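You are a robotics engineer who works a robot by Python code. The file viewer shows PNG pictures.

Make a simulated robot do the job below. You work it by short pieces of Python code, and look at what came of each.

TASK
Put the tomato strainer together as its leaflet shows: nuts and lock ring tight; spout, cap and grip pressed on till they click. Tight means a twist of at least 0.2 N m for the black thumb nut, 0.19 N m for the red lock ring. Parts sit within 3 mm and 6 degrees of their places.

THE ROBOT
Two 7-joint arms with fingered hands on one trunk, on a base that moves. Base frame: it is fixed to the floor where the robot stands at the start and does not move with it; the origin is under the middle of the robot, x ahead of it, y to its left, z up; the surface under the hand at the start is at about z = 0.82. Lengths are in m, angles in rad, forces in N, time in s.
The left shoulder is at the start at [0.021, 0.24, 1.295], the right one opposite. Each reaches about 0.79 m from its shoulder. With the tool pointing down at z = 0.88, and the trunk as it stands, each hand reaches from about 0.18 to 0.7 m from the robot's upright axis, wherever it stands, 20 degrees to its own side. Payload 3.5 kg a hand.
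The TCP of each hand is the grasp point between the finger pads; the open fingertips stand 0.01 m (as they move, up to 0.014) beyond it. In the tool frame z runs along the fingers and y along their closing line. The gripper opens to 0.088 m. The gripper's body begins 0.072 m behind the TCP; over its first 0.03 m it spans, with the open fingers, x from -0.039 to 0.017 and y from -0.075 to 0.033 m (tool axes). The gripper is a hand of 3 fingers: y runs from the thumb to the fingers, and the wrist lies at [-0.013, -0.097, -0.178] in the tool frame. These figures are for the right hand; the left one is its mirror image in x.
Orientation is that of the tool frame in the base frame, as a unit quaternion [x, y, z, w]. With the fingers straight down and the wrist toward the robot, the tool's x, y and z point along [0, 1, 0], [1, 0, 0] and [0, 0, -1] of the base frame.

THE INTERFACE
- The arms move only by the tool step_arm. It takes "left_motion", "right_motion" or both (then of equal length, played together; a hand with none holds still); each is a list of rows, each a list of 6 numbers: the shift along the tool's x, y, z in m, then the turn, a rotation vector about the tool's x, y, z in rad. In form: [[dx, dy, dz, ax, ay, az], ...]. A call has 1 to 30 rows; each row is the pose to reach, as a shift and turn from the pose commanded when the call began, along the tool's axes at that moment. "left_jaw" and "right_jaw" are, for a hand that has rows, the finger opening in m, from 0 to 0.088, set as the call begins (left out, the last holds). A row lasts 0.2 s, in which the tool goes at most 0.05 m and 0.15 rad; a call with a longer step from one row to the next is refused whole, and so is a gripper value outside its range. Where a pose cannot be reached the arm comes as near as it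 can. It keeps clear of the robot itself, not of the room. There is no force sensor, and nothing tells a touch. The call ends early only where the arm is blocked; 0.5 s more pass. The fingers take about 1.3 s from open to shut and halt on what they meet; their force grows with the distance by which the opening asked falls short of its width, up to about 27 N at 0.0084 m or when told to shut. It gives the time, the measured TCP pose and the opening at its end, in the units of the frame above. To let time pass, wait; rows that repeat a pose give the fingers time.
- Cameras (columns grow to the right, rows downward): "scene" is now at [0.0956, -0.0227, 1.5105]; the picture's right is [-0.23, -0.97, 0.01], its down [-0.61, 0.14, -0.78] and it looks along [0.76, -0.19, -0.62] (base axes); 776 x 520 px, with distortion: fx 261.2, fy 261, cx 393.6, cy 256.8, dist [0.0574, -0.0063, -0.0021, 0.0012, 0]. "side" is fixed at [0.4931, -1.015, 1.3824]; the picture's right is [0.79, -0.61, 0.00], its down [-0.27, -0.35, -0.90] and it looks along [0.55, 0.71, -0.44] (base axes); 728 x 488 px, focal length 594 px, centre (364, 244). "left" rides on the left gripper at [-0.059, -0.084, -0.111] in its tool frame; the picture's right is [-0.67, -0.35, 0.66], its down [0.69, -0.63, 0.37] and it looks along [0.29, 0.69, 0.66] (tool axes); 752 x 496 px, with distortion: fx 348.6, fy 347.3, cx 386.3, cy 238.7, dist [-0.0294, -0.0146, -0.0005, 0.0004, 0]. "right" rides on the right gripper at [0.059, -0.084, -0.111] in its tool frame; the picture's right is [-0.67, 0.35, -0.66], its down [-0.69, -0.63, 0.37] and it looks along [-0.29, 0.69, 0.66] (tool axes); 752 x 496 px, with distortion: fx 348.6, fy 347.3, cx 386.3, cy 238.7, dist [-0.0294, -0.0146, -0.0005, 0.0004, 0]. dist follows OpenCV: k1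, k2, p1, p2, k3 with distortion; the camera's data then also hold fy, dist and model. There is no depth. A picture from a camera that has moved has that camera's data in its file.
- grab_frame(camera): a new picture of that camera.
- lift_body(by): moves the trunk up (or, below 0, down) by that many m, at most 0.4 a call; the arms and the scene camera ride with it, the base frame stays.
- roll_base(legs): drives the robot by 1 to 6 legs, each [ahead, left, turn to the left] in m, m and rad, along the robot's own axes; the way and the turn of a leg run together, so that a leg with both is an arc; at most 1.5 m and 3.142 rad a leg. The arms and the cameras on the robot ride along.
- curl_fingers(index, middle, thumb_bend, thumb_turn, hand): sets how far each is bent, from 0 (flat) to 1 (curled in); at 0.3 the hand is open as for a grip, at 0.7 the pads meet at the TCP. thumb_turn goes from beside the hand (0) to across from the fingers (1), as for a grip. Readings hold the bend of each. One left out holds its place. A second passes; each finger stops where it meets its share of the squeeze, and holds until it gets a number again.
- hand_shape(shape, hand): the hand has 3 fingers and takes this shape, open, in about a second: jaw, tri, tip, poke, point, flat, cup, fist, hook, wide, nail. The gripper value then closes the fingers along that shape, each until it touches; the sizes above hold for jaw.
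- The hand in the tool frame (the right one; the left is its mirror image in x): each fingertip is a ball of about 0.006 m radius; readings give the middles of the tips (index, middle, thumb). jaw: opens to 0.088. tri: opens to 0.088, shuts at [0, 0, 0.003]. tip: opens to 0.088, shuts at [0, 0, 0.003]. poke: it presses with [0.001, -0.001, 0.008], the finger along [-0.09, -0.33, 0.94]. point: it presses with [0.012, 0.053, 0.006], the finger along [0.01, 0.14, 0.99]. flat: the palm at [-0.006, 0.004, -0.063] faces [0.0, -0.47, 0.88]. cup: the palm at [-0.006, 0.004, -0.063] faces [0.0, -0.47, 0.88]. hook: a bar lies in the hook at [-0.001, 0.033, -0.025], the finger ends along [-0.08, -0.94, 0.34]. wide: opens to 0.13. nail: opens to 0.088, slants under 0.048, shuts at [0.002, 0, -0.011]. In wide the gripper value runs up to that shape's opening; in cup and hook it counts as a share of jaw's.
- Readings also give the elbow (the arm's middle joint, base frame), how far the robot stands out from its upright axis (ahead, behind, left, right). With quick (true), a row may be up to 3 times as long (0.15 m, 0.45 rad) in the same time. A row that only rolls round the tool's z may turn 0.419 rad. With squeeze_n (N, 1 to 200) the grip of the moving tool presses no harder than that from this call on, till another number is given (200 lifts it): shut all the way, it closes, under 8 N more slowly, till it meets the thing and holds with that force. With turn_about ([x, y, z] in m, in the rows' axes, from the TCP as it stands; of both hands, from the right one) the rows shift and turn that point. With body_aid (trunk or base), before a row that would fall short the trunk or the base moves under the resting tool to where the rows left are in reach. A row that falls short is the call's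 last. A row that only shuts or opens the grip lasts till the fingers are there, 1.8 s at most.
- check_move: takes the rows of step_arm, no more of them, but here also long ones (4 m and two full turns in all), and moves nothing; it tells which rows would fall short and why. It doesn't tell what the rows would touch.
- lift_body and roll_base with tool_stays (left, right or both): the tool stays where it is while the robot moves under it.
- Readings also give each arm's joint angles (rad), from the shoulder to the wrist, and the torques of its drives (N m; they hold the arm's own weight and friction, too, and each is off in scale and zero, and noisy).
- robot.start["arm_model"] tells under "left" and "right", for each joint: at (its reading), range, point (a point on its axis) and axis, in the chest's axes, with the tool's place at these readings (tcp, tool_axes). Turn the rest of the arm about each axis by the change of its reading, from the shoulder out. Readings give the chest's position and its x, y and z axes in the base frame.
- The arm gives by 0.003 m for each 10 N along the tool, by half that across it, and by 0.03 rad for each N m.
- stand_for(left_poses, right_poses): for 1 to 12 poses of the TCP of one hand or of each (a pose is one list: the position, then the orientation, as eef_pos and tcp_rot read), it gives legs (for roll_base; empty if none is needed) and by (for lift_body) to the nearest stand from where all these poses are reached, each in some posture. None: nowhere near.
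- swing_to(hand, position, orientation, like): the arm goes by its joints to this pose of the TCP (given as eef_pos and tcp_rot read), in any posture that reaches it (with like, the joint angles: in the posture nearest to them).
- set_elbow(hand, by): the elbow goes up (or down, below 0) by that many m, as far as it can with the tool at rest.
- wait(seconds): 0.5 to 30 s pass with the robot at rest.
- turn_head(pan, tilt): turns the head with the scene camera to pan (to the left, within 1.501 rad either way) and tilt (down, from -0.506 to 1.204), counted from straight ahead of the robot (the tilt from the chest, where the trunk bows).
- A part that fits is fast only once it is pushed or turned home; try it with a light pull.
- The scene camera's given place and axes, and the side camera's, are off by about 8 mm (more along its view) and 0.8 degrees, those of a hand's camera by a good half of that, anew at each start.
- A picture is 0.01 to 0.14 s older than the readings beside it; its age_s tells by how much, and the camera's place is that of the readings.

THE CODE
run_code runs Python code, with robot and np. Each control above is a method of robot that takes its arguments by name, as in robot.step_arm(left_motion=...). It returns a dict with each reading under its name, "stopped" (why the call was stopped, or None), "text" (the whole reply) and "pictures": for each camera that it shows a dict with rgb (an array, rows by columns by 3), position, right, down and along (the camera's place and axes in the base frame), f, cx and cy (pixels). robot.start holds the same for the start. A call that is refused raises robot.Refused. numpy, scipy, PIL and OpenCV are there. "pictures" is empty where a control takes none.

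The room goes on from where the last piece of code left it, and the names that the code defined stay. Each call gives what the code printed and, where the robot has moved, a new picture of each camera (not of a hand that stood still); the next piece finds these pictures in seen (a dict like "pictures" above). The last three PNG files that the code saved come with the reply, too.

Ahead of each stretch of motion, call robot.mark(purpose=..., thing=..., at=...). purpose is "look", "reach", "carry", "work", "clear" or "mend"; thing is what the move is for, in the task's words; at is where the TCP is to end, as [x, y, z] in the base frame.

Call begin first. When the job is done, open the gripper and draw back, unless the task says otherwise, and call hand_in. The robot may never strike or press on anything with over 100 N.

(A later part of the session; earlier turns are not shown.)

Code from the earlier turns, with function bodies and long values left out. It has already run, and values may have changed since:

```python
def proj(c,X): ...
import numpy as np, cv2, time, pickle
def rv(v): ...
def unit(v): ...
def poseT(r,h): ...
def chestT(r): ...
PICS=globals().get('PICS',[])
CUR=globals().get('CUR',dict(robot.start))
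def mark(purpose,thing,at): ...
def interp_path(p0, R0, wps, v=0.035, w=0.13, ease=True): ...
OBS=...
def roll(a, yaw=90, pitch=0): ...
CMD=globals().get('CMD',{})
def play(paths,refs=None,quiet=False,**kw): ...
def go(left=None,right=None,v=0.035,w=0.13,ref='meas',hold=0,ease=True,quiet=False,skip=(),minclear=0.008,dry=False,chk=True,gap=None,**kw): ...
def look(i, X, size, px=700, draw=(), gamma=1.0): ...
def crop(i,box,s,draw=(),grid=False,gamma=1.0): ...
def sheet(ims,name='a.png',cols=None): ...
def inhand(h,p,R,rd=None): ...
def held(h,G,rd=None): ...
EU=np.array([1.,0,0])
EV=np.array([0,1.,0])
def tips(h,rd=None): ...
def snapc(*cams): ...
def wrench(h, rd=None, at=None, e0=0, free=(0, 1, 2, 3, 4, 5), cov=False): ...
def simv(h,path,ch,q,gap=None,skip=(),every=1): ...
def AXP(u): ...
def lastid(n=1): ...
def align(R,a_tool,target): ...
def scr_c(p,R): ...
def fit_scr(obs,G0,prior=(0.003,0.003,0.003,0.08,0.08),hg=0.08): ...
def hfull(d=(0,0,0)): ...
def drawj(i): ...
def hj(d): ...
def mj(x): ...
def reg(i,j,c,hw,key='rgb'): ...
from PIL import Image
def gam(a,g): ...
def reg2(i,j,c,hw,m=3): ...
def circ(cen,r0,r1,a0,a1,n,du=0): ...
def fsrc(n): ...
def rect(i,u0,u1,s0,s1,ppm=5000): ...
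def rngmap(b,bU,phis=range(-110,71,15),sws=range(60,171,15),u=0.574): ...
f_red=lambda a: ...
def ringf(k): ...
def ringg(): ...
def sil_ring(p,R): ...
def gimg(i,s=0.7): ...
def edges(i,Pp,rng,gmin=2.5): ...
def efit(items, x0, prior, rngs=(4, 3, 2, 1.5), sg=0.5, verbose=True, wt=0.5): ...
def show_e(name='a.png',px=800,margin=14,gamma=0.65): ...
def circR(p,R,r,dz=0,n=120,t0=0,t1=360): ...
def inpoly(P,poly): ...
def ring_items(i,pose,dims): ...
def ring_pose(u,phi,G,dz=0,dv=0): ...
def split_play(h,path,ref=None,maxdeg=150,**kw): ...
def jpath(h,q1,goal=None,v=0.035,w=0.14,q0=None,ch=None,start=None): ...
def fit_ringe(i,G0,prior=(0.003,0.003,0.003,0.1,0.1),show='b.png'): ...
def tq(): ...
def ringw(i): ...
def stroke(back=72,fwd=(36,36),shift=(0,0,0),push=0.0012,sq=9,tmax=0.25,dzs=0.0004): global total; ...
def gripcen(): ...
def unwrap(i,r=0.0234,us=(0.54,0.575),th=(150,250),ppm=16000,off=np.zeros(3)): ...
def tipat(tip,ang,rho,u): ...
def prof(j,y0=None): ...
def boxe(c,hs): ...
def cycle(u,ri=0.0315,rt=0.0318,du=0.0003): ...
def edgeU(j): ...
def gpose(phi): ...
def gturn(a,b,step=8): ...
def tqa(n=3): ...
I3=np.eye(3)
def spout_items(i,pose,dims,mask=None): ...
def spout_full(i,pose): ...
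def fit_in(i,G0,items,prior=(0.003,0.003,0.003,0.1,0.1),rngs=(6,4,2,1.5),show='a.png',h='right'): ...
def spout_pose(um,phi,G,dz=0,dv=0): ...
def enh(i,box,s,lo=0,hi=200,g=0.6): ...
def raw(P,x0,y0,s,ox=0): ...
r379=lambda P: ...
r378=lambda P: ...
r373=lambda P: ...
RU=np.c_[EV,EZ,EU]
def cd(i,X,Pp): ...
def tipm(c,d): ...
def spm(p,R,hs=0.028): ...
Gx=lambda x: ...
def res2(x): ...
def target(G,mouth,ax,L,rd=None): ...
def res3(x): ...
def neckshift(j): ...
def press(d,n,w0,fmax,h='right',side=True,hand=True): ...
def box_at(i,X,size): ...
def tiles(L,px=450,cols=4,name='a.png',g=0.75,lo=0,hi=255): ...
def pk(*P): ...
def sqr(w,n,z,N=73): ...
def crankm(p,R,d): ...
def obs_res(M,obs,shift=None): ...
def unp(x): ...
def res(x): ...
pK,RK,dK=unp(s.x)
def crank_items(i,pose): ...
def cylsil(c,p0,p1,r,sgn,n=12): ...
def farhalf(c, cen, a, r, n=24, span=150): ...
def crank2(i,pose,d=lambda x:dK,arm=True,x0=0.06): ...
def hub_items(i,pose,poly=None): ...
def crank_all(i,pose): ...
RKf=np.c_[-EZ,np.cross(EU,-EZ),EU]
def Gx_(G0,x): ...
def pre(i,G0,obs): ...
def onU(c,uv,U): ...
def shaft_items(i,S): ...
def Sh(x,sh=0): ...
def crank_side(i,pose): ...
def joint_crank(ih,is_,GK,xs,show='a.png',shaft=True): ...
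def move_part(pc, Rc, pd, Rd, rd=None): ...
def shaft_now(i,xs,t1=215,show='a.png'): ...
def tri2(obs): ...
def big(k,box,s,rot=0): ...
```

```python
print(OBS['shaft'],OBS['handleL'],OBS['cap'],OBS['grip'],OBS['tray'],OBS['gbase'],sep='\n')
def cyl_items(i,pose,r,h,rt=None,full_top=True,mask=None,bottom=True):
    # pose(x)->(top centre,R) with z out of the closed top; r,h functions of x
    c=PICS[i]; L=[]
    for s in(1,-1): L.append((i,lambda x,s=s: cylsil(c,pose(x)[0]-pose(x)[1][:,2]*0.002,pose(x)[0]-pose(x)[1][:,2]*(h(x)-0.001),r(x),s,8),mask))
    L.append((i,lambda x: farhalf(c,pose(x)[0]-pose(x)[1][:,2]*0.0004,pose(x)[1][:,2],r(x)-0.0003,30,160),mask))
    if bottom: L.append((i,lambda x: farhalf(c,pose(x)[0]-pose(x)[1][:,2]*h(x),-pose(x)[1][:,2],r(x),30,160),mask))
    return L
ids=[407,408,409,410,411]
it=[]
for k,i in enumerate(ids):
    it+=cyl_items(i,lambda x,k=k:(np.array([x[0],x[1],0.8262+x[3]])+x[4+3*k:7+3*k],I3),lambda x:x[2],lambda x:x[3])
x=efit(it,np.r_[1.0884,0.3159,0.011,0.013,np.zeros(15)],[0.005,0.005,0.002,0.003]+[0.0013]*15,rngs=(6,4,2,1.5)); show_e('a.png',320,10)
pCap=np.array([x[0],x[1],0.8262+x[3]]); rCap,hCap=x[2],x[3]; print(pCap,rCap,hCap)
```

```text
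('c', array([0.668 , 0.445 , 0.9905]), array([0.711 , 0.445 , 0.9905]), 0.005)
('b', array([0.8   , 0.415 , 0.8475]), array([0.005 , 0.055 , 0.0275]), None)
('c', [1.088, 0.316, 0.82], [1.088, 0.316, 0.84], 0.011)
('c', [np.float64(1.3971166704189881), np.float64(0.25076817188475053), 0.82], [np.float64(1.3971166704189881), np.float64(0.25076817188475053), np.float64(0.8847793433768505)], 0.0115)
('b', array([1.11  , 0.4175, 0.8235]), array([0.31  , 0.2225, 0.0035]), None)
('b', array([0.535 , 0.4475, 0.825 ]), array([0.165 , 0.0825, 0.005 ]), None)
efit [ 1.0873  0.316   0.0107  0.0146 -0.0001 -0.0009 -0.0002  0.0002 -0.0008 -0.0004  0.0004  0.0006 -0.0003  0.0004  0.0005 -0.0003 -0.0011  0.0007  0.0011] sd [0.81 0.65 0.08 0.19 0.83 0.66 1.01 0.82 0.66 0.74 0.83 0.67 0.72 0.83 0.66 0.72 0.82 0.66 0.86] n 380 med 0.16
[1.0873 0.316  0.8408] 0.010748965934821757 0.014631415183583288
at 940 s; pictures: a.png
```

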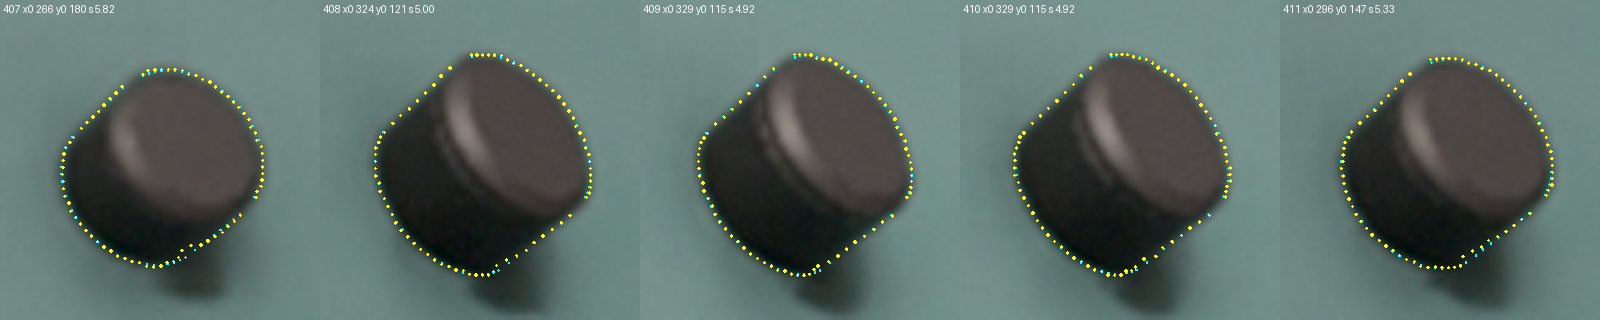

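```python
OBS['hub']=('c',AXP(0.679),AXP(0.694),0.0135)
OBS['shaft']=('c',AXP(0.668),AXP(0.706),0.004)
OBS['karm']=('b',np.array([0.683,0.4465,0.935]),np.array([0.004,0.007,0.051]),None)
OBS['pin']=('c',np.array([0.685,0.4467,0.8946]),np.array([0.7165,0.4467,0.8946]),0.004)
p,R=CMD['right']
for yaw in(105,120,135):
    Rcp=roll(0,yaw)
    wps=[(np.array([0.82,0.44,1.02]),roll(-78,90)),(np.array([0.96,0.40,0.99]),roll(-38,(90+yaw)/2)),(pCap+np.array([-0.012,0.008,0.062]),roll(-4,yaw)),(pCap+np.array([0,0,0.025]),Rcp),(pCap+np.array([0,0,-0.002]),Rcp)]
    path=interp_path(p,R,wps,0.033,0.12); print(yaw,len(path))
    simv('right',path,chestT(CUR),np.array(CUR['right_joint angles']),0.04,('cap',),4)
```

```text
105 16
0 [0.776 0.441 1.006] e 0.000 [-0.09  0.16  0.58  1.37  0.55  0.13  1.08] m j2 0.57 sw 18 shaft/finger 65 hub/thumb 74
4 [0.881 0.423 1.007] e 0.000 [-0.36  0.07  0.68  1.84  0.6  -0.52  1.17] m j2 0.47 sw 27 handleL/finger 138 holder/finger 147
8 [0.974 0.391 0.979] e 0.000 [-0.56  0.03  0.65  2.08  0.55 -0.97  1.2 ] m j2 0.44 sw 39 tray/finger 138 table/finger 145
12 [1.065 0.331 0.911] e 0.000 [-0.7  -0.13  0.5   2.11  0.21 -1.07  1.08] m j2 0.27 sw 42 tray/finger 73 table/finger 80
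15 [1.087 0.316 0.839] e 0.000 [-0.66 -0.18  0.46  1.87 -0.06 -0.9   1.08] m j2 0.22 sw 39 tray/finger 2 table/finger 9
120 17
0 [0.775 0.441 1.006] e 0.000 [-0.09  0.17  0.58  1.37  0.55  0.13  1.08] m j2 0.57 sw 18 shaft/finger 65 hub/thumb 74
4 [0.876 0.424 1.008] e 0.000 [-0.4   0.15  0.62  1.8   0.64 -0.44  1.16] m j2 0.55 sw 33 handleL/finger 136 holder/finger 148
8 [0.963 0.398 0.988] e 0.000 [-0.64  0.23  0.57  2.01  0.69 -0.83  1.19] m j4 0.50 sw 51 tray/finger 146 holder/finger 151
12 [1.046 0.343 0.925] e 0.000 [-0.8   0.13  0.41  2.08  0.42 -0.91  1.02] m j1 0.35 sw 60 tray/finger 87 table/finger 94
16 [1.087 0.316 0.839] e 0.000 [-0.76  0.01  0.33  1.86  0.06 -0.76  0.94] m j1 0.39 sw 63 tray/finger 2 table/finger 9
135 18
0 [0.775 0.441 1.006] e 0.000 [-0.09  0.17  0.58  1.37  0.55  0.13  1.08] m j2 0.57 sw 18 shaft/finger 65 hub/thumb 74
4 [0.872 0.425 1.009] e 0.000 [-0.43  0.23  0.56  1.77  0.68 -0.36  1.16] m j2 0.63 sw 39 handleL/finger 134 holder/finger 149
8 [0.953 0.402 0.991] e 0.000 [-0.71  0.41  0.48  1.94  0.8  -0.65  1.16] m j1 0.45 sw 66 holder/finger 149 tray/finger 150
12 [1.03  0.354 0.937] e 0.000 [-0.86  0.39  0.34  2.02  0.59 -0.7   0.97] m j1 0.29 sw 78 tray/finger 99 table/finger 106
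16 [1.087 0.316 0.855] e 0.000 [-0.86  0.22  0.21  1.89  0.21 -0.65  0.8 ] m j1 0.29 sw 81 tray/finger 18 table/finger 25
17 [1.087 0.316 0.839] e 0.000 [-0.83  0.21  0.21  1.82  0.18 -0.6   0.79] m j1 0.32 sw 81 tray/finger 2 table/finger 9
at 940 s; pictures: none, as the robot has not moved
```

```python
yaw=115; Rcp=roll(0,yaw)
mark('reach','cap',pCap+np.array([0,0,-0.002]))
wps=[(np.array([0.82,0.44,1.02]),roll(-78,90)),(np.array([0.96,0.40,0.99]),roll(-38,(90+yaw)/2)),(pCap+np.array([-0.012,0.008,0.062]),roll(-4,yaw)),(pCap+np.array([0,0,0.018]),Rcp)]
go(right=wps,v=0.033,w=0.12,ref='cmd',gap=0.04,skip=('cap',),right_jaw=0.04)
w0=wrench('right',free=(0,1,2))[:3]
snapc('right'); i=lastid(1)
def fit_up(i,p0,r,h,show='a.png',mask=None,bottom=True,rngs=(8,5,3,2,1.5),pz=0.002):
    it=cyl_items(i,lambda x:(p0+x,I3),lambda x:r,lambda x:h,mask=mask,bottom=bottom)
    x=efit(it,np.zeros(3),[0.004,0.004,pz],rngs=rngs); show_e(show,800,40); return p0+x
pc=fit_up(i,pCap,rCap,hCap)
t,T=poseT(CUR,'right'); print(pc,'in tool',T.T@(pc-t),'tips',np.round((tips('right')-pc)@T*1e3,1))
```

```text
right n 16 err 0.0000 margin j2 0.35 | q [-0.76 -0.06  0.37  1.94  0.07 -0.88  0.99] elb [1.351 0.072 1.144] | tray/finger 22 table/finger 29 shaft/finger 65 hub/thumb 74
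right t 943.5 [1.0868 0.3177 0.862 ] dp [-0.5  1.6  3.2] dr [-4. -0. -6.] gap 0.0395 elb [1.377 0.144 1.172] q [-0.83  0.24  0.14  1.96  0.   -0.97  1.44] chz 1.381
pics [('right', 442)]
efit [ 0.0013 -0.0007  0.0009] sd [0.13 0.52 0.73] n 66 med 0.14
[1.0886 0.3153 0.8417] in tool [-0.0013 -0.0024  0.0196] tips [[  5.9  28.6 -16.8]
 [ -7.8  27.9 -15.7]
 [  1.5 -25.  -16.1]]
at 944 s; pictures: scene, right, side, a.png
```

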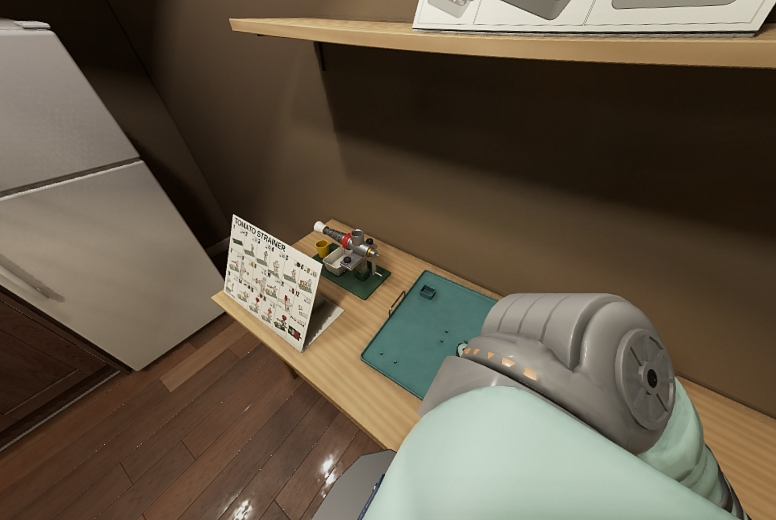

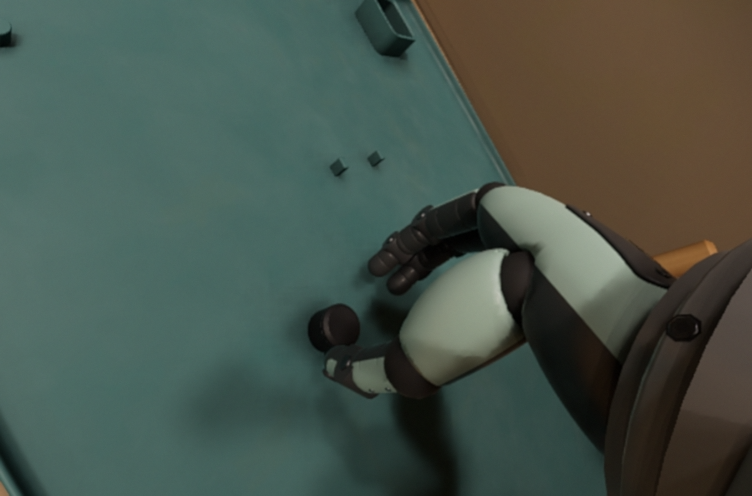

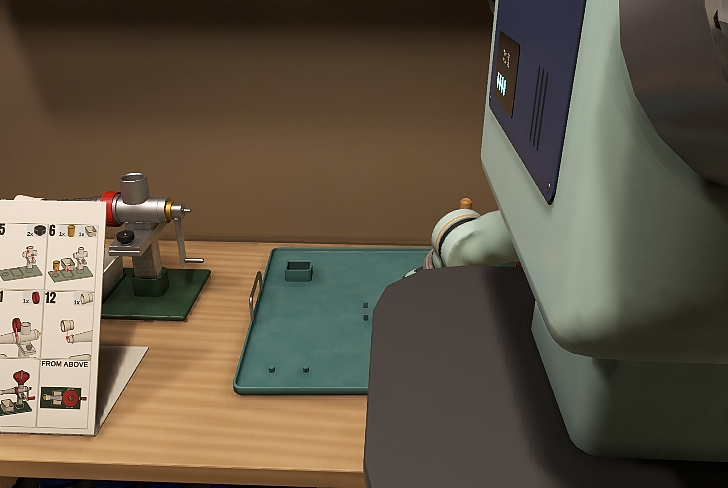

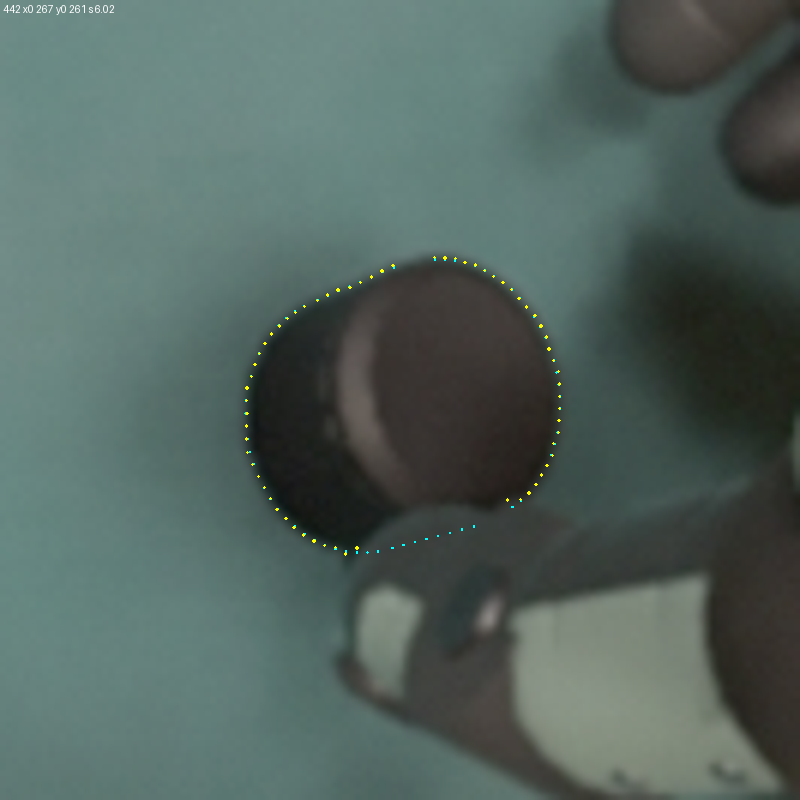

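```python
p,R=CMD['right']; d=T@np.array([-0.0003,-0.0018,0.0218])
play({'right':interp_path(p,R,[(p+d*np.array([1,1,0.4]),R),(p+d,R)],0.008,0.1)})
print(wrench('right',free=(0,1,2))[:3]-w0)
p,R=CMD['right']
play({'right':[(p,R)]},right_jaw=0.0,squeeze_n=16)
print(wrench('right',free=(0,1,2))[:3]-w0)
snapc('right'); i=lastid(1)
t,T=poseT(CUR,'right'); print('tips',np.round((tips('right')-t)@T*1e3,1))
GC=inhand('right',pc,I3); print(GC)
p_,R_=held('right',GC)
sheet([look(i,pc,0.06,800,draw=[circR(p_,R_,rCap),circR(p_,R_,rCap,-hCap)],gamma=0.55)],'a.png',1)
```

```text
right t 945.5 [1.0879 0.3166 0.838 ] dp [-0.5  2.1  1. ] dr [ 3. -5. -6.] gap 0.0395 elb [1.372 0.141 1.163] q [-0.79  0.22  0.13  1.86 -0.06 -0.91  1.44] chz 1.381
[-0.3766  0.5569 -1.2698]
right t 947.0 [1.088  0.3166 0.838 ] dp [-0.3  2.1  1. ] dr [ 3. -5. -6.] gap 0.0135 elb [1.372 0.141 1.163] q [-0.8   0.22  0.13  1.86 -0.06 -0.91  1.44] chz 1.381
[-0.9537  0.9577 -2.3355]
pics [('right', 443)]
tips [[  5.   12.2   2.5]
 [ -9.7  11.2   3.5]
 [ -0.2 -14.8   2. ]]
(array([-0.0012, -0.0024, -0.004 ]), array([[-0.9085, -0.4178, -0.0076],
       [-0.4178,  0.9085,  0.0005],
       [ 0.0067,  0.0036, -1.    ]]))
at 947 s; pictures: scene, right, side, a.png
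```

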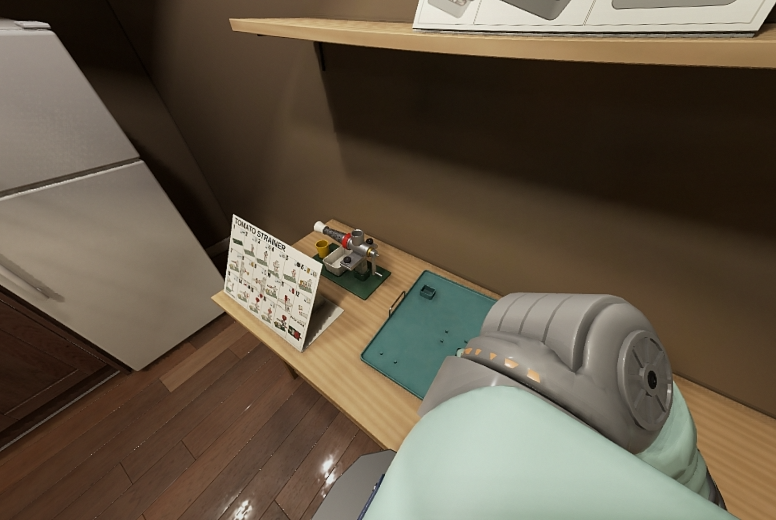

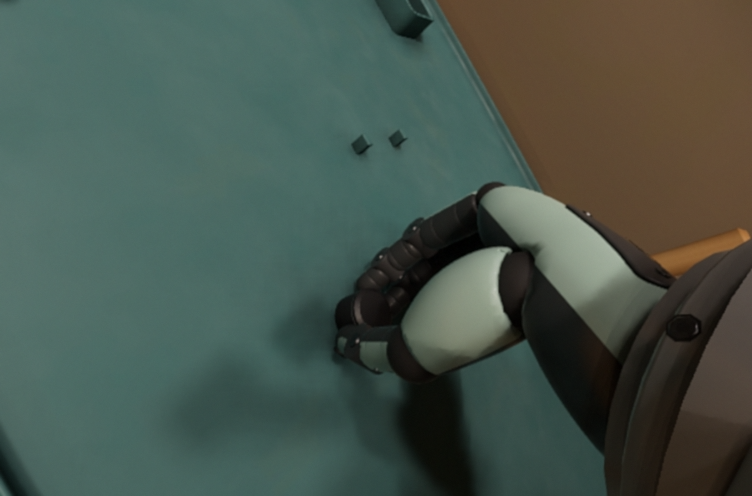

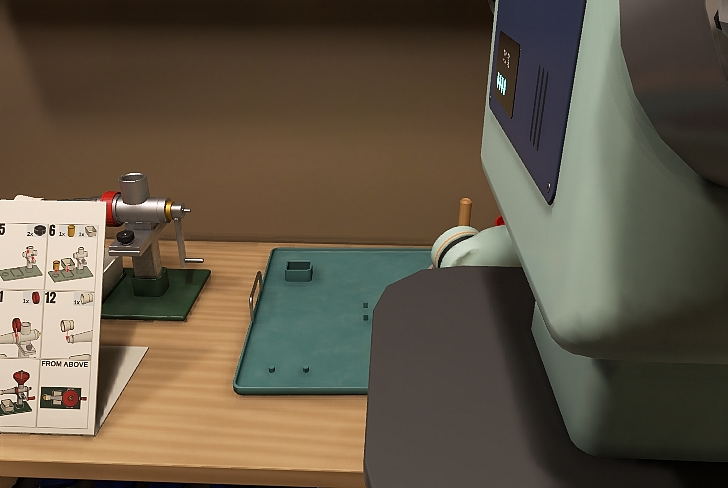

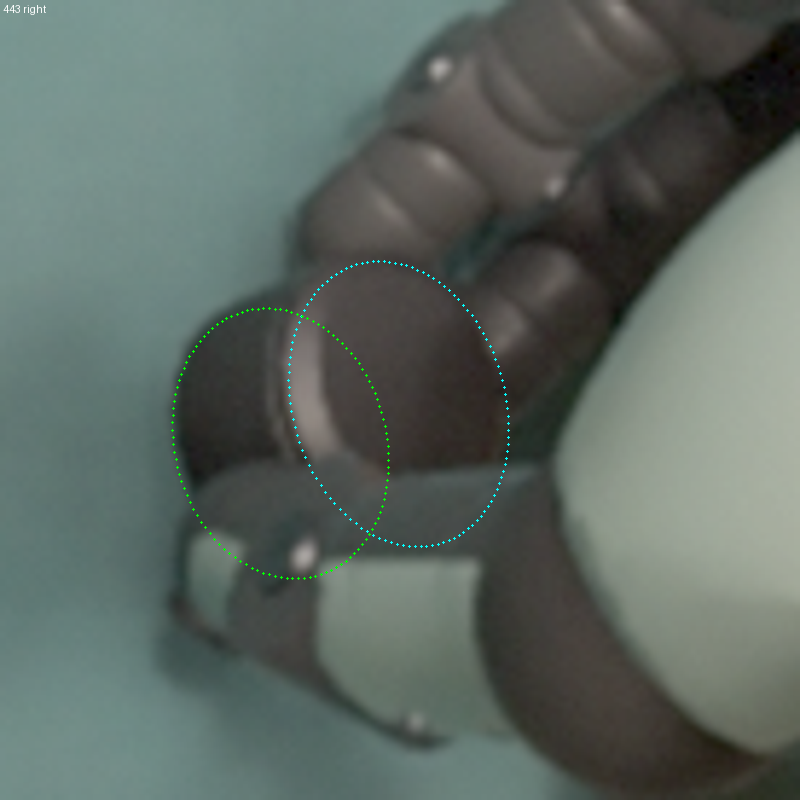

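```python
OBS.pop('cap',None)
mark('carry','cap',AXP(0.725))
p,R=CMD['right']
go(right=[(p+np.array([0,0,0.035]),R)],v=0.012,ref='cmd',chk=False)
snapc('right'); i=lastid(1)
t,T=poseT(CUR,'right'); print('tips',np.round((tips('right')-t)@T*1e3,1))
sheet([crop(k,(320,270,420,370),8,gamma=0.5) for k in(443,i)],'a.png',2)
```

```text
right t 948.3 [1.0876 0.3165 0.8744] dp [-0.7  2.1  2.4] dr [ 3. -5. -6.] gap 0.013 elb [1.383 0.146 1.178] q [-0.85  0.24  0.14  2.    0.03 -1.01  1.44] chz 1.381
pics [('right', 444)]
tips [[  5.   12.2   2.5]
 [-10.   11.8   2.8]
 [ -0.2 -14.8   3. ]]
at 948 s; pictures: scene, right, side, a.png
```

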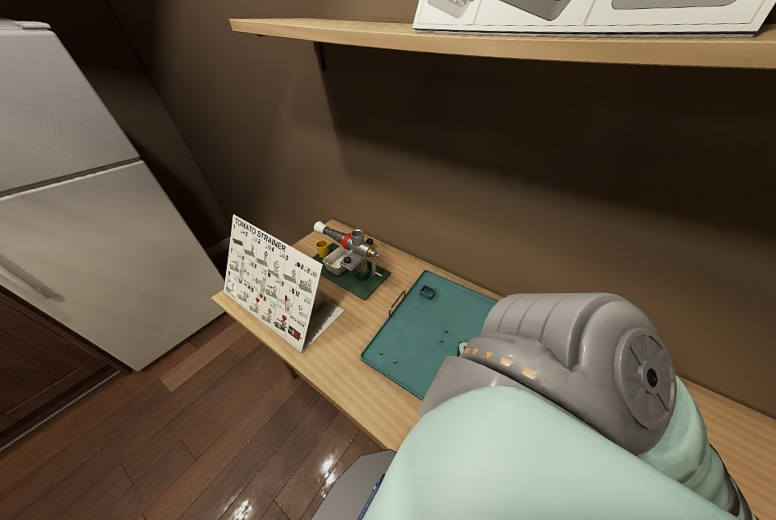

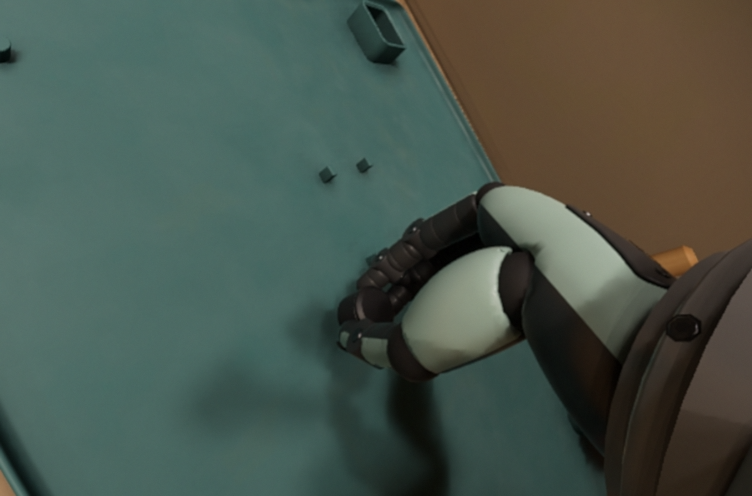

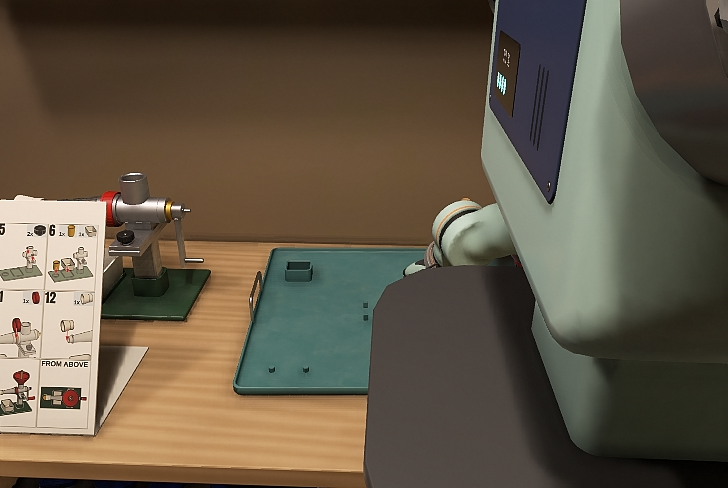

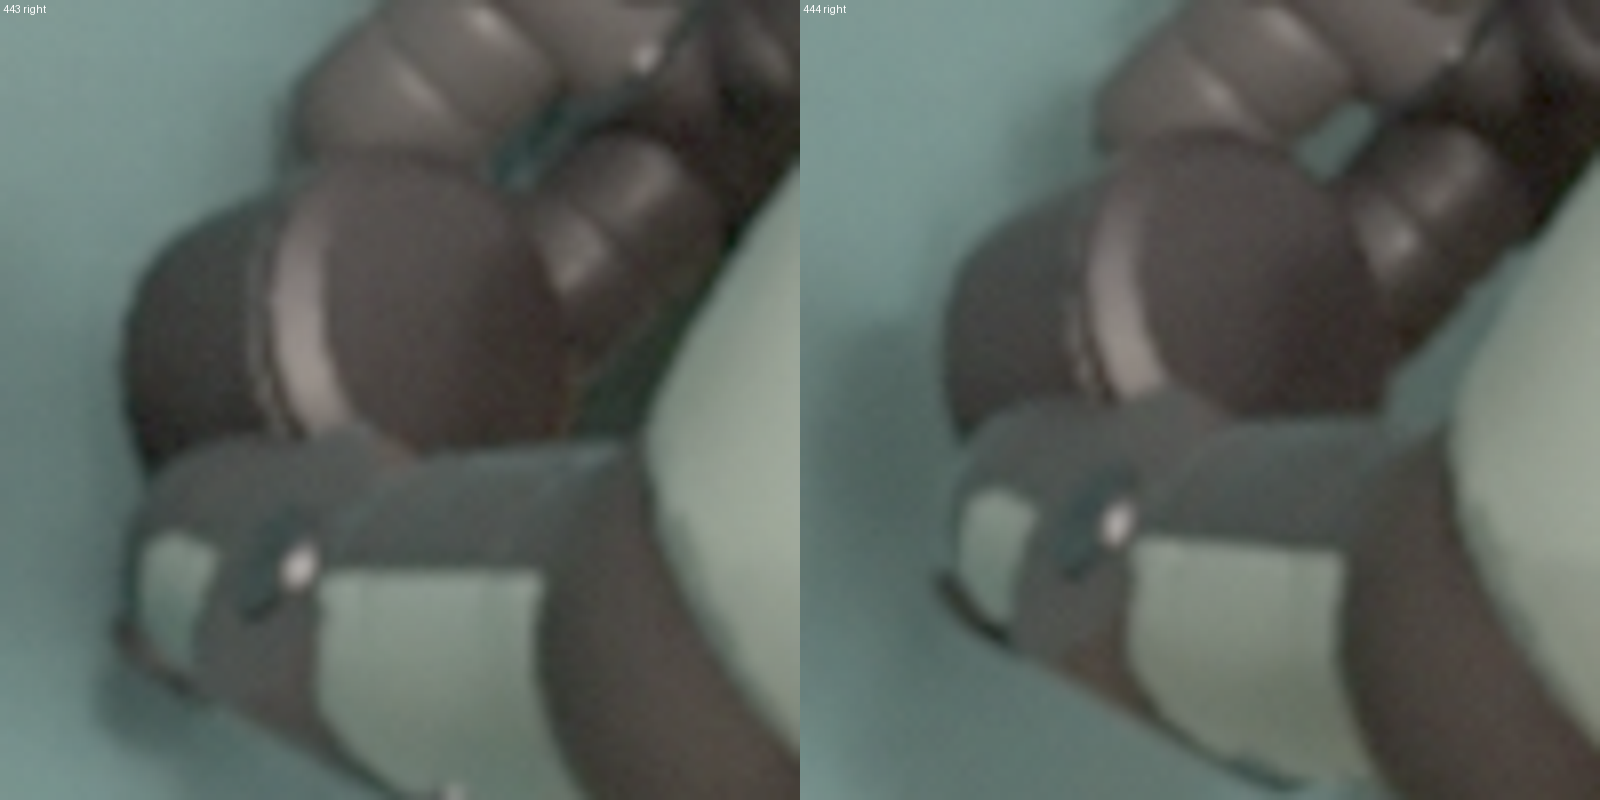

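```python
def nearhalf(c,cen,a,r,n=20,span=110,off=0):
    a=unit(a); v=c['position']-cen; v=unit(v-a*(v@a)); s=np.cross(a,v); t=np.radians(off+np.linspace(-span/2,span/2,n))
    return cen+r*(np.cos(t)[:,None]*v+np.sin(t)[:,None]*s)
dC=dict(r=rCap,h=hCap,ri=0.0090,zc=0.0014,rt=rCap-0.0003,zt=0.0004)
def cap_items(i,pose,d=lambda x:dC,poly=None):
    c=PICS[i]; m=None if poly is None else (lambda Pp,X: ~inpoly(Pp,poly)); L=[]
    P=lambda x,z: pose(x)[0]-pose(x)[1][:,2]*z; A=lambda x: pose(x)[1][:,2]
    for s in(1,-1): L.append((i,lambda x,s=s: cylsil(c,P(x,0.004),P(x,d(x)['h']-0.001),d(x)['r'],s,8),m))
    L.append((i,lambda x: farhalf(c,P(x,d(x)['zt']),A(x),d(x)['rt'],30,160),m))
    L.append((i,lambda x: farhalf(c,P(x,d(x)['h']),-A(x),d(x)['r'],30,160),m))
    L.append((i,lambda x: nearhalf(c,P(x,0),A(x),d(x)['ri'],16,90),m))
    L.append((i,lambda x: nearhalf(c,P(x,d(x)['zc']),A(x),d(x)['r'],16,90),m))
    return L
dd=lambda x: dict(dC,ri=x[3],zc=x[4],rt=x[5],zt=x[6])
it=cap_items(442,lambda x:(pc+x[:3],I3),dd,[(322,350),(335,344),(356,344),(400,340),(400,400),(322,400)])
x=efit(it,[0,0,0,0.0088,0.0014,dC['rt'],0.0004],[0.001]*3+[0.001,0.001,0.0003,0.0005],rngs=(2,1.5,1.5)); show_e('b.png',700,15); dC=dd(x); print(dC)
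polyT=[(330,330),(340,323),(345,318),(366,317),(374,321),(400,320),(400,400),(330,400)]
GC=fit_in(444,(np.array([-0.0017,-0.001,-0.004]),GC[1]),lambda i,pose:cap_items(i,pose,poly=polyT),prior=(0.001,0.001,0.002,0.08,0.08),rngs=(3,2,1.5,1.5),show='a.png')
```

```text
efit [ 0.     -0.      0.0001  0.0084  0.0006  0.0105  0.0004] sd [0.12 0.48 0.78 0.21 0.31 0.2  0.35] n 91 med 0.15
{'r': np.float64(0.010748965934821757), 'h': np.float64(0.014631415183583288), 'ri': np.float64(0.008365933142097028), 'zc': np.float64(0.0006353311939005168), 'rt': np.float64(0.010479625078688755), 'zt': np.float64(0.00043281518440444486)}
efit [ 0.001   0.001  -0.0009 -0.0217 -0.042 ] sd [ 0.39  0.62  0.79 19.19 24.19] n 63 med 0.25
in hand [-0.0007 -0.     -0.0049] [ 0.022  0.038 -0.999] world [1.0871 0.3172 0.8785] axis [-0.041  0.022  0.999]
at 948 s; pictures: b.png, a.png
```

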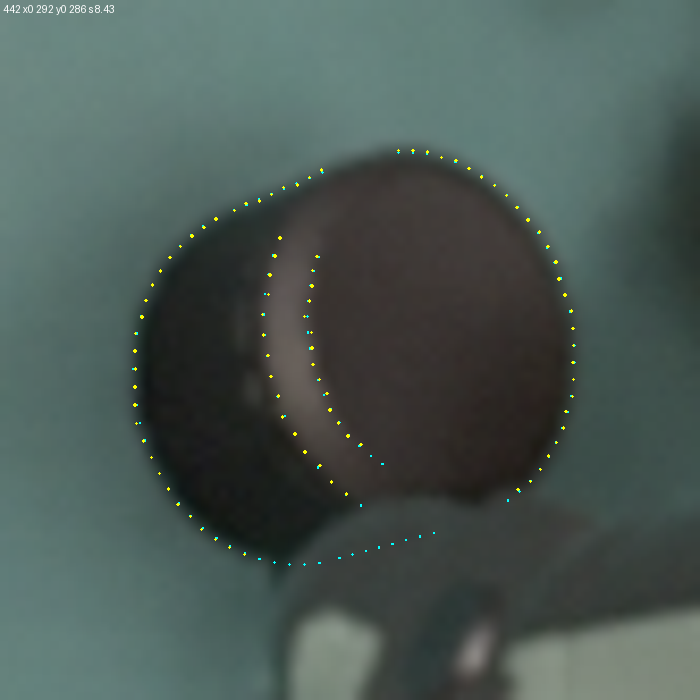

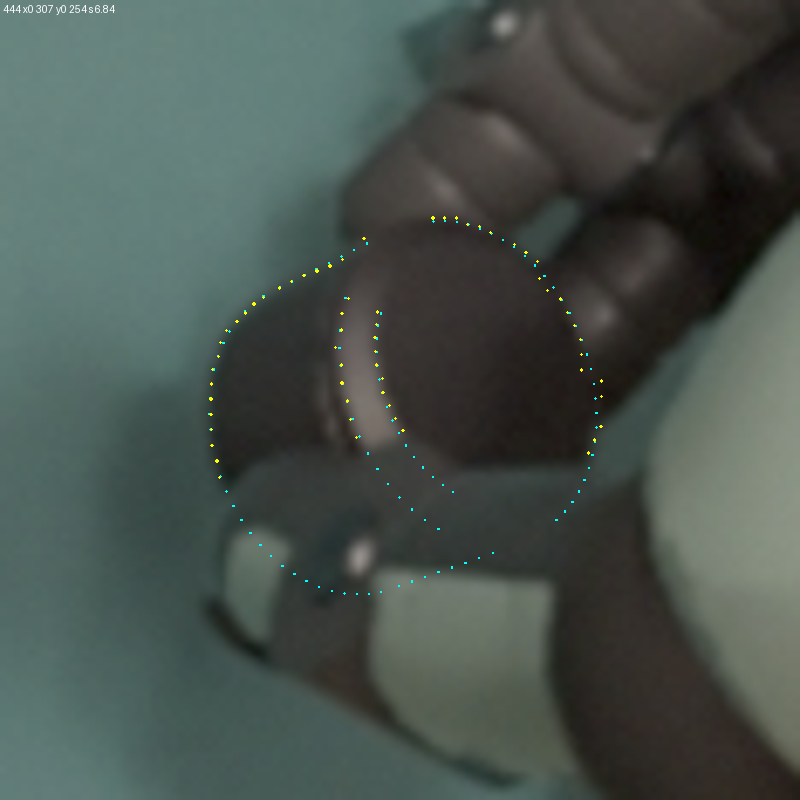

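```python
Rf=align(roll(-90,90),unit(GC[1][:,2]*0.7+0.3*np.array([0,0,-1])),EU)
pf=np.array([0.737,0.4445,0.989])-Rf@GC[0]; print(pf,Rf)
wps=[(np.array([1.06,0.335,0.93]),roll(-8,112)),(np.array([0.96,0.40,0.99]),roll(-38,102)),(np.array([0.81,0.44,1.012]),roll(-80,90)),(pf,Rf)]
go(right=wps,v=0.033,w=0.12,ref='cmd',gap=0.014)
w0=wrench('right',free=(0,1,2))[:3]; print(w0)
snapc('right','side'); ih,is_=lastid(2)
GC2=fit_in(ih,GC,lambda i,pose:cap_items(i,pose,poly=polyT),prior=(0.001,0.001,0.002,0.05,0.05),rngs=(3,2,1.5,1.5),show='b.png')
tiles([(ih,AXP(0.71),0.08),(is_,AXP(0.71),0.08)],px=800,cols=2)
```

```text
[0.7322 0.4446 0.9898] [[ 0.0151  0.0264 -0.9995]
 [-0.0002  0.9997  0.0264]
 [ 0.9999 -0.0002  0.0151]]
right n 17 err 0.0000 margin j1 0.28 | q [0.08 0.23 0.58 1.04 0.13 0.4  1.41] elb [1.112 0.183 1.096] | shaft/thumb 19 hub/thumb 29 karm/finger 36 tray/finger 49
right t 952.3 [0.7293 0.4474 0.9919] dp [-2.9  2.8  2.1] dr [ 1. -3. -6.] gap 0.0131 elb [1.112 0.183 1.095] q [0.08 0.23 0.58 1.05 0.17 0.39 1.38] chz 1.382
[-0.949   1.1388 -0.22  ]
pics [('right', 445), ('side', 446)]
efit [-0.0012 -0.0005 -0.0006 -0.0261 -0.0016] sd [ 0.42  0.67  0.86 20.02 22.05] n 56 med 0.30
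in hand [-0.0019 -0.0005 -0.0055] [ 0.012  0.062 -0.998] world [0.7364 0.4476 0.9911] axis [1.   0.03 0.  ]
at 952 s; pictures: scene, right, side, b.png, a.png
```

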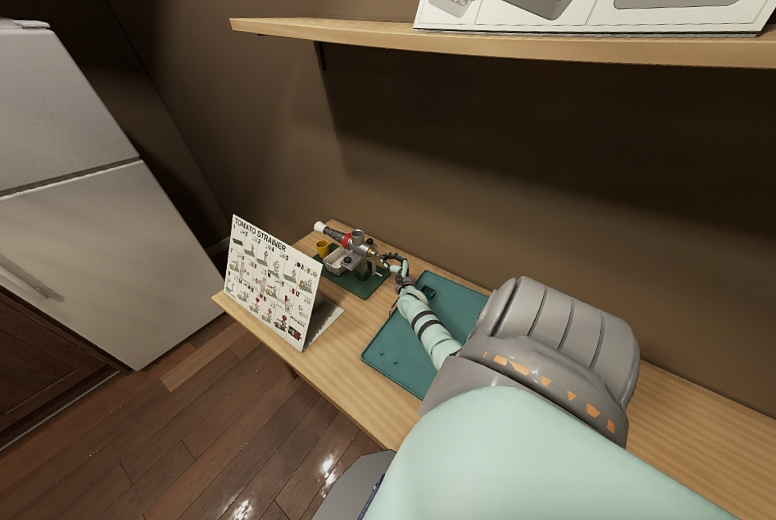

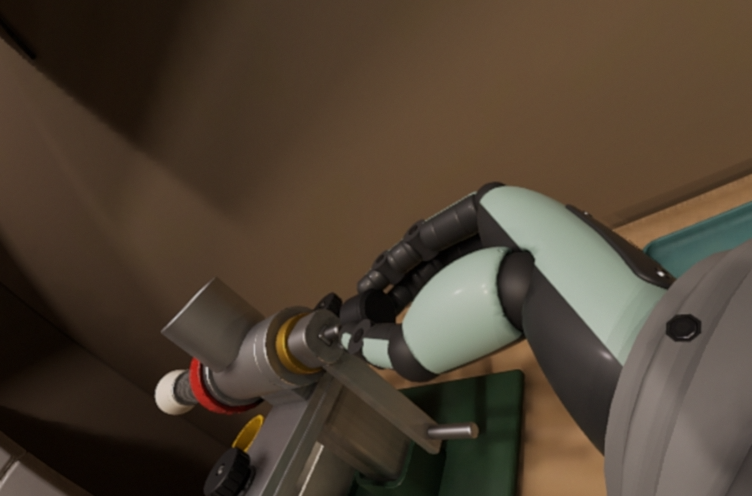

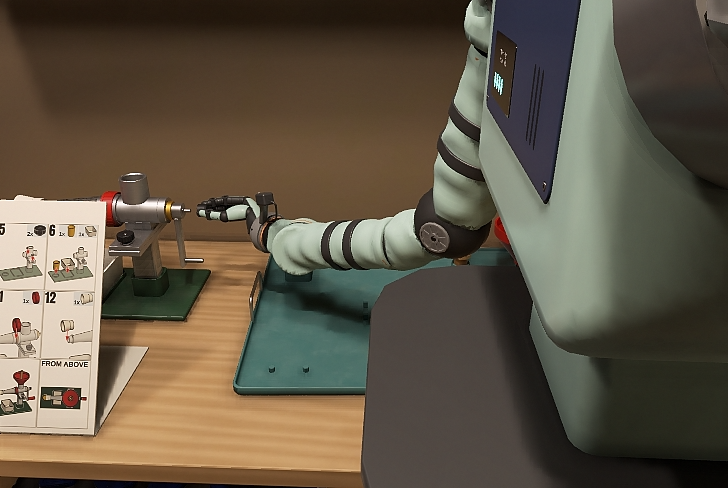

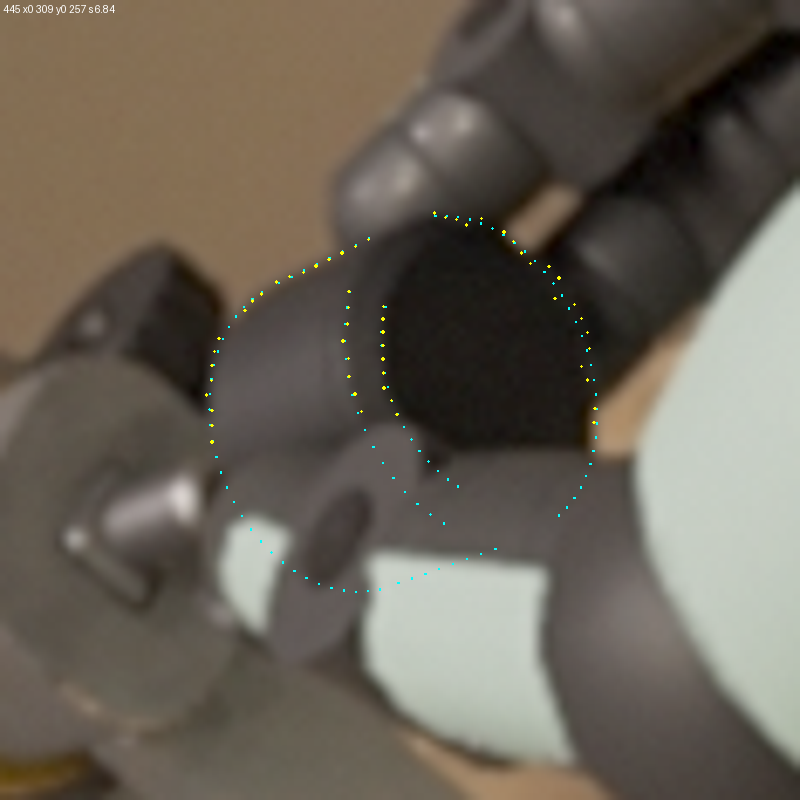

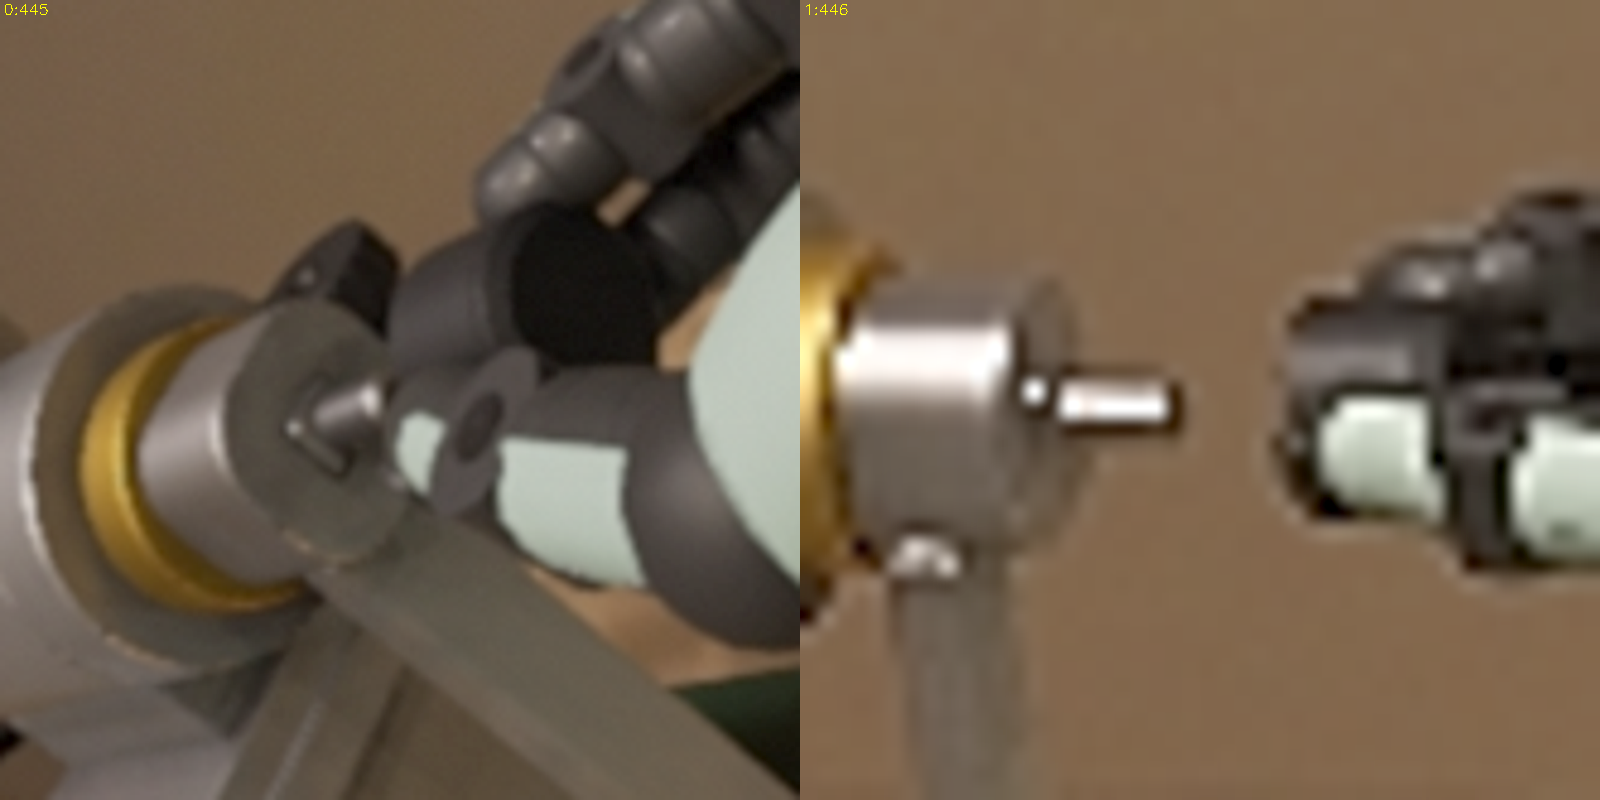

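```python
def hubS_items(i,C,poly=None,ph=0.0):
    c=PICS[i]; m=None if poly is None else (lambda Pp,X: ~inpoly(Pp,poly)); R=rv(EU*ph)@RKf
    L=[(i,lambda x: C(x)+sqr(dK['w'],dK['n'],0,100)@R.T,m)]
    L.append((i,lambda x: farhalf(c,C(x)-EU*(0.0148+0.0093),-EU,0.0159,30,130),m))
    def hb(x):
        S=sqr(dK['w'],dK['n'],-dK['hh'],100); a=np.degrees(np.arctan2(-S[:,1],-S[:,0])); k=np.where((a>0)&(a<90))[0]; return C(x)+S[k]@R.T
    L.append((i,hb,m))
    for s_ in(1,-1): L.append((i,lambda x,s_=s_: cylsil(c,C(x)+EU*0.005,C(x)+EU*0.010,0.0029,s_,6),m))
    return L
polyH=[(338,318),(345,300),(400,300),(400,400),(340,400),(339,345)]
x=efit(hubS_items(ih,lambda x:x,polyH),[0.6938,0.4465,0.9892],[0.002]*3,rngs=(5,3,2,1.5)); show_e('a.png',800,20); Ch=x
def side_off(is_,X,px):
    c=PICS[is_]; u=np.ravel(proj(c,X)); return (np.ravel(px)-u)*((X-c['position'])@c['along'])/c['f']*1e3
for G in(GC,GC2):
    p_,R_=held('right',G,PICS[ih]['rd']); b=p_-R_[:,2]*hCap; print('bottom-hub',(b-Ch)*1e3,'top-hub',(p_-Ch)*1e3)
print('side: pin',side_off(is_,Ch+EU*0.006,pk((1118,402))[1]),'cap',side_off(is_,b+EU*0.005,pk((1345,406))[1]), 'cap left edge',side_off(is_,b-EV*0.0105,pk((1282,440))[1]))
```

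```text
efit [0.6941 0.4465 0.9899] sd [0.76 0.37 0.25] n 96 med 0.21
bottom-hub [27.0135  1.487   2.2955] top-hub [41.6441  1.5677  2.4324]
bottom-hub [27.625   0.6521  1.202 ] top-hub [42.2499  1.0904  1.2024]
side: pin [ 0.2562 -0.1389] cap [-4.1602  1.127 ] cap left edge [-2.2553  0.4008]
at 952 s; pictures: a.png
```

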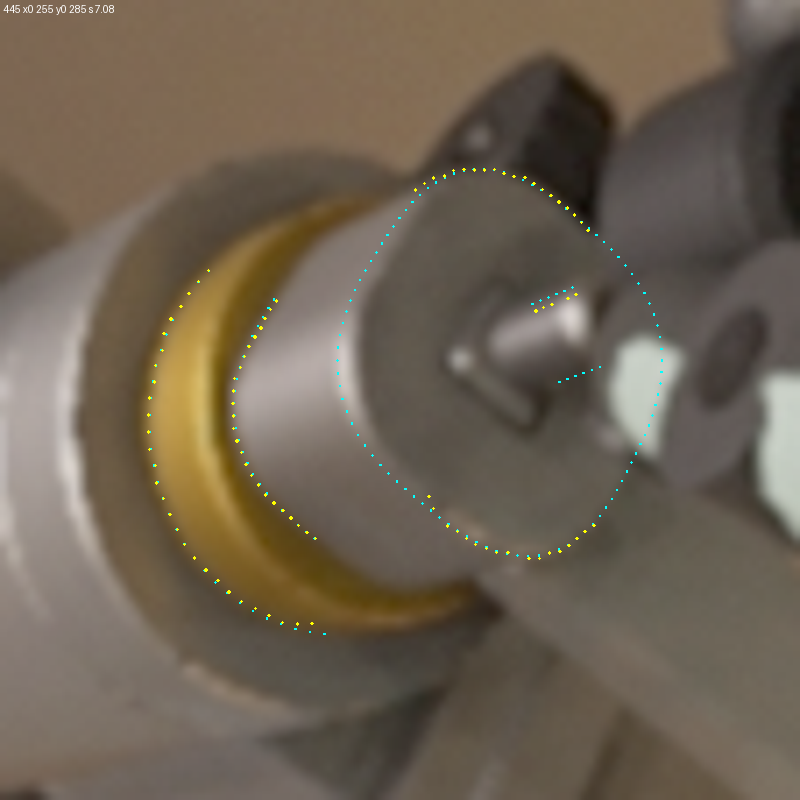

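```python
p_,R_=held('right',GC2,PICS[ih]['rd'])
def capdraw(p_,R_): return [circR(p_,R_,rCap,-0.0005,60),circR(p_,R_,rCap,-hCap,60)]
def hubdraw(C): return [C+sqr(dK['w'],dK['n'],0,80)@RKf.T,C+sqr(dK['w'],dK['n'],-dK['hh'],80)@RKf.T,circR(C+EU*0.0115,RU,0.0029,0,20)]
tp=tips('right',PICS[ih]['rd'])
sheet([look(is_,AXP(0.71),0.07,1100,draw=capdraw(p_,R_)+hubdraw(Ch)+[tp],gamma=0.6)],'a.png',1)
```

```text
at 952 s; pictures: a.png
```

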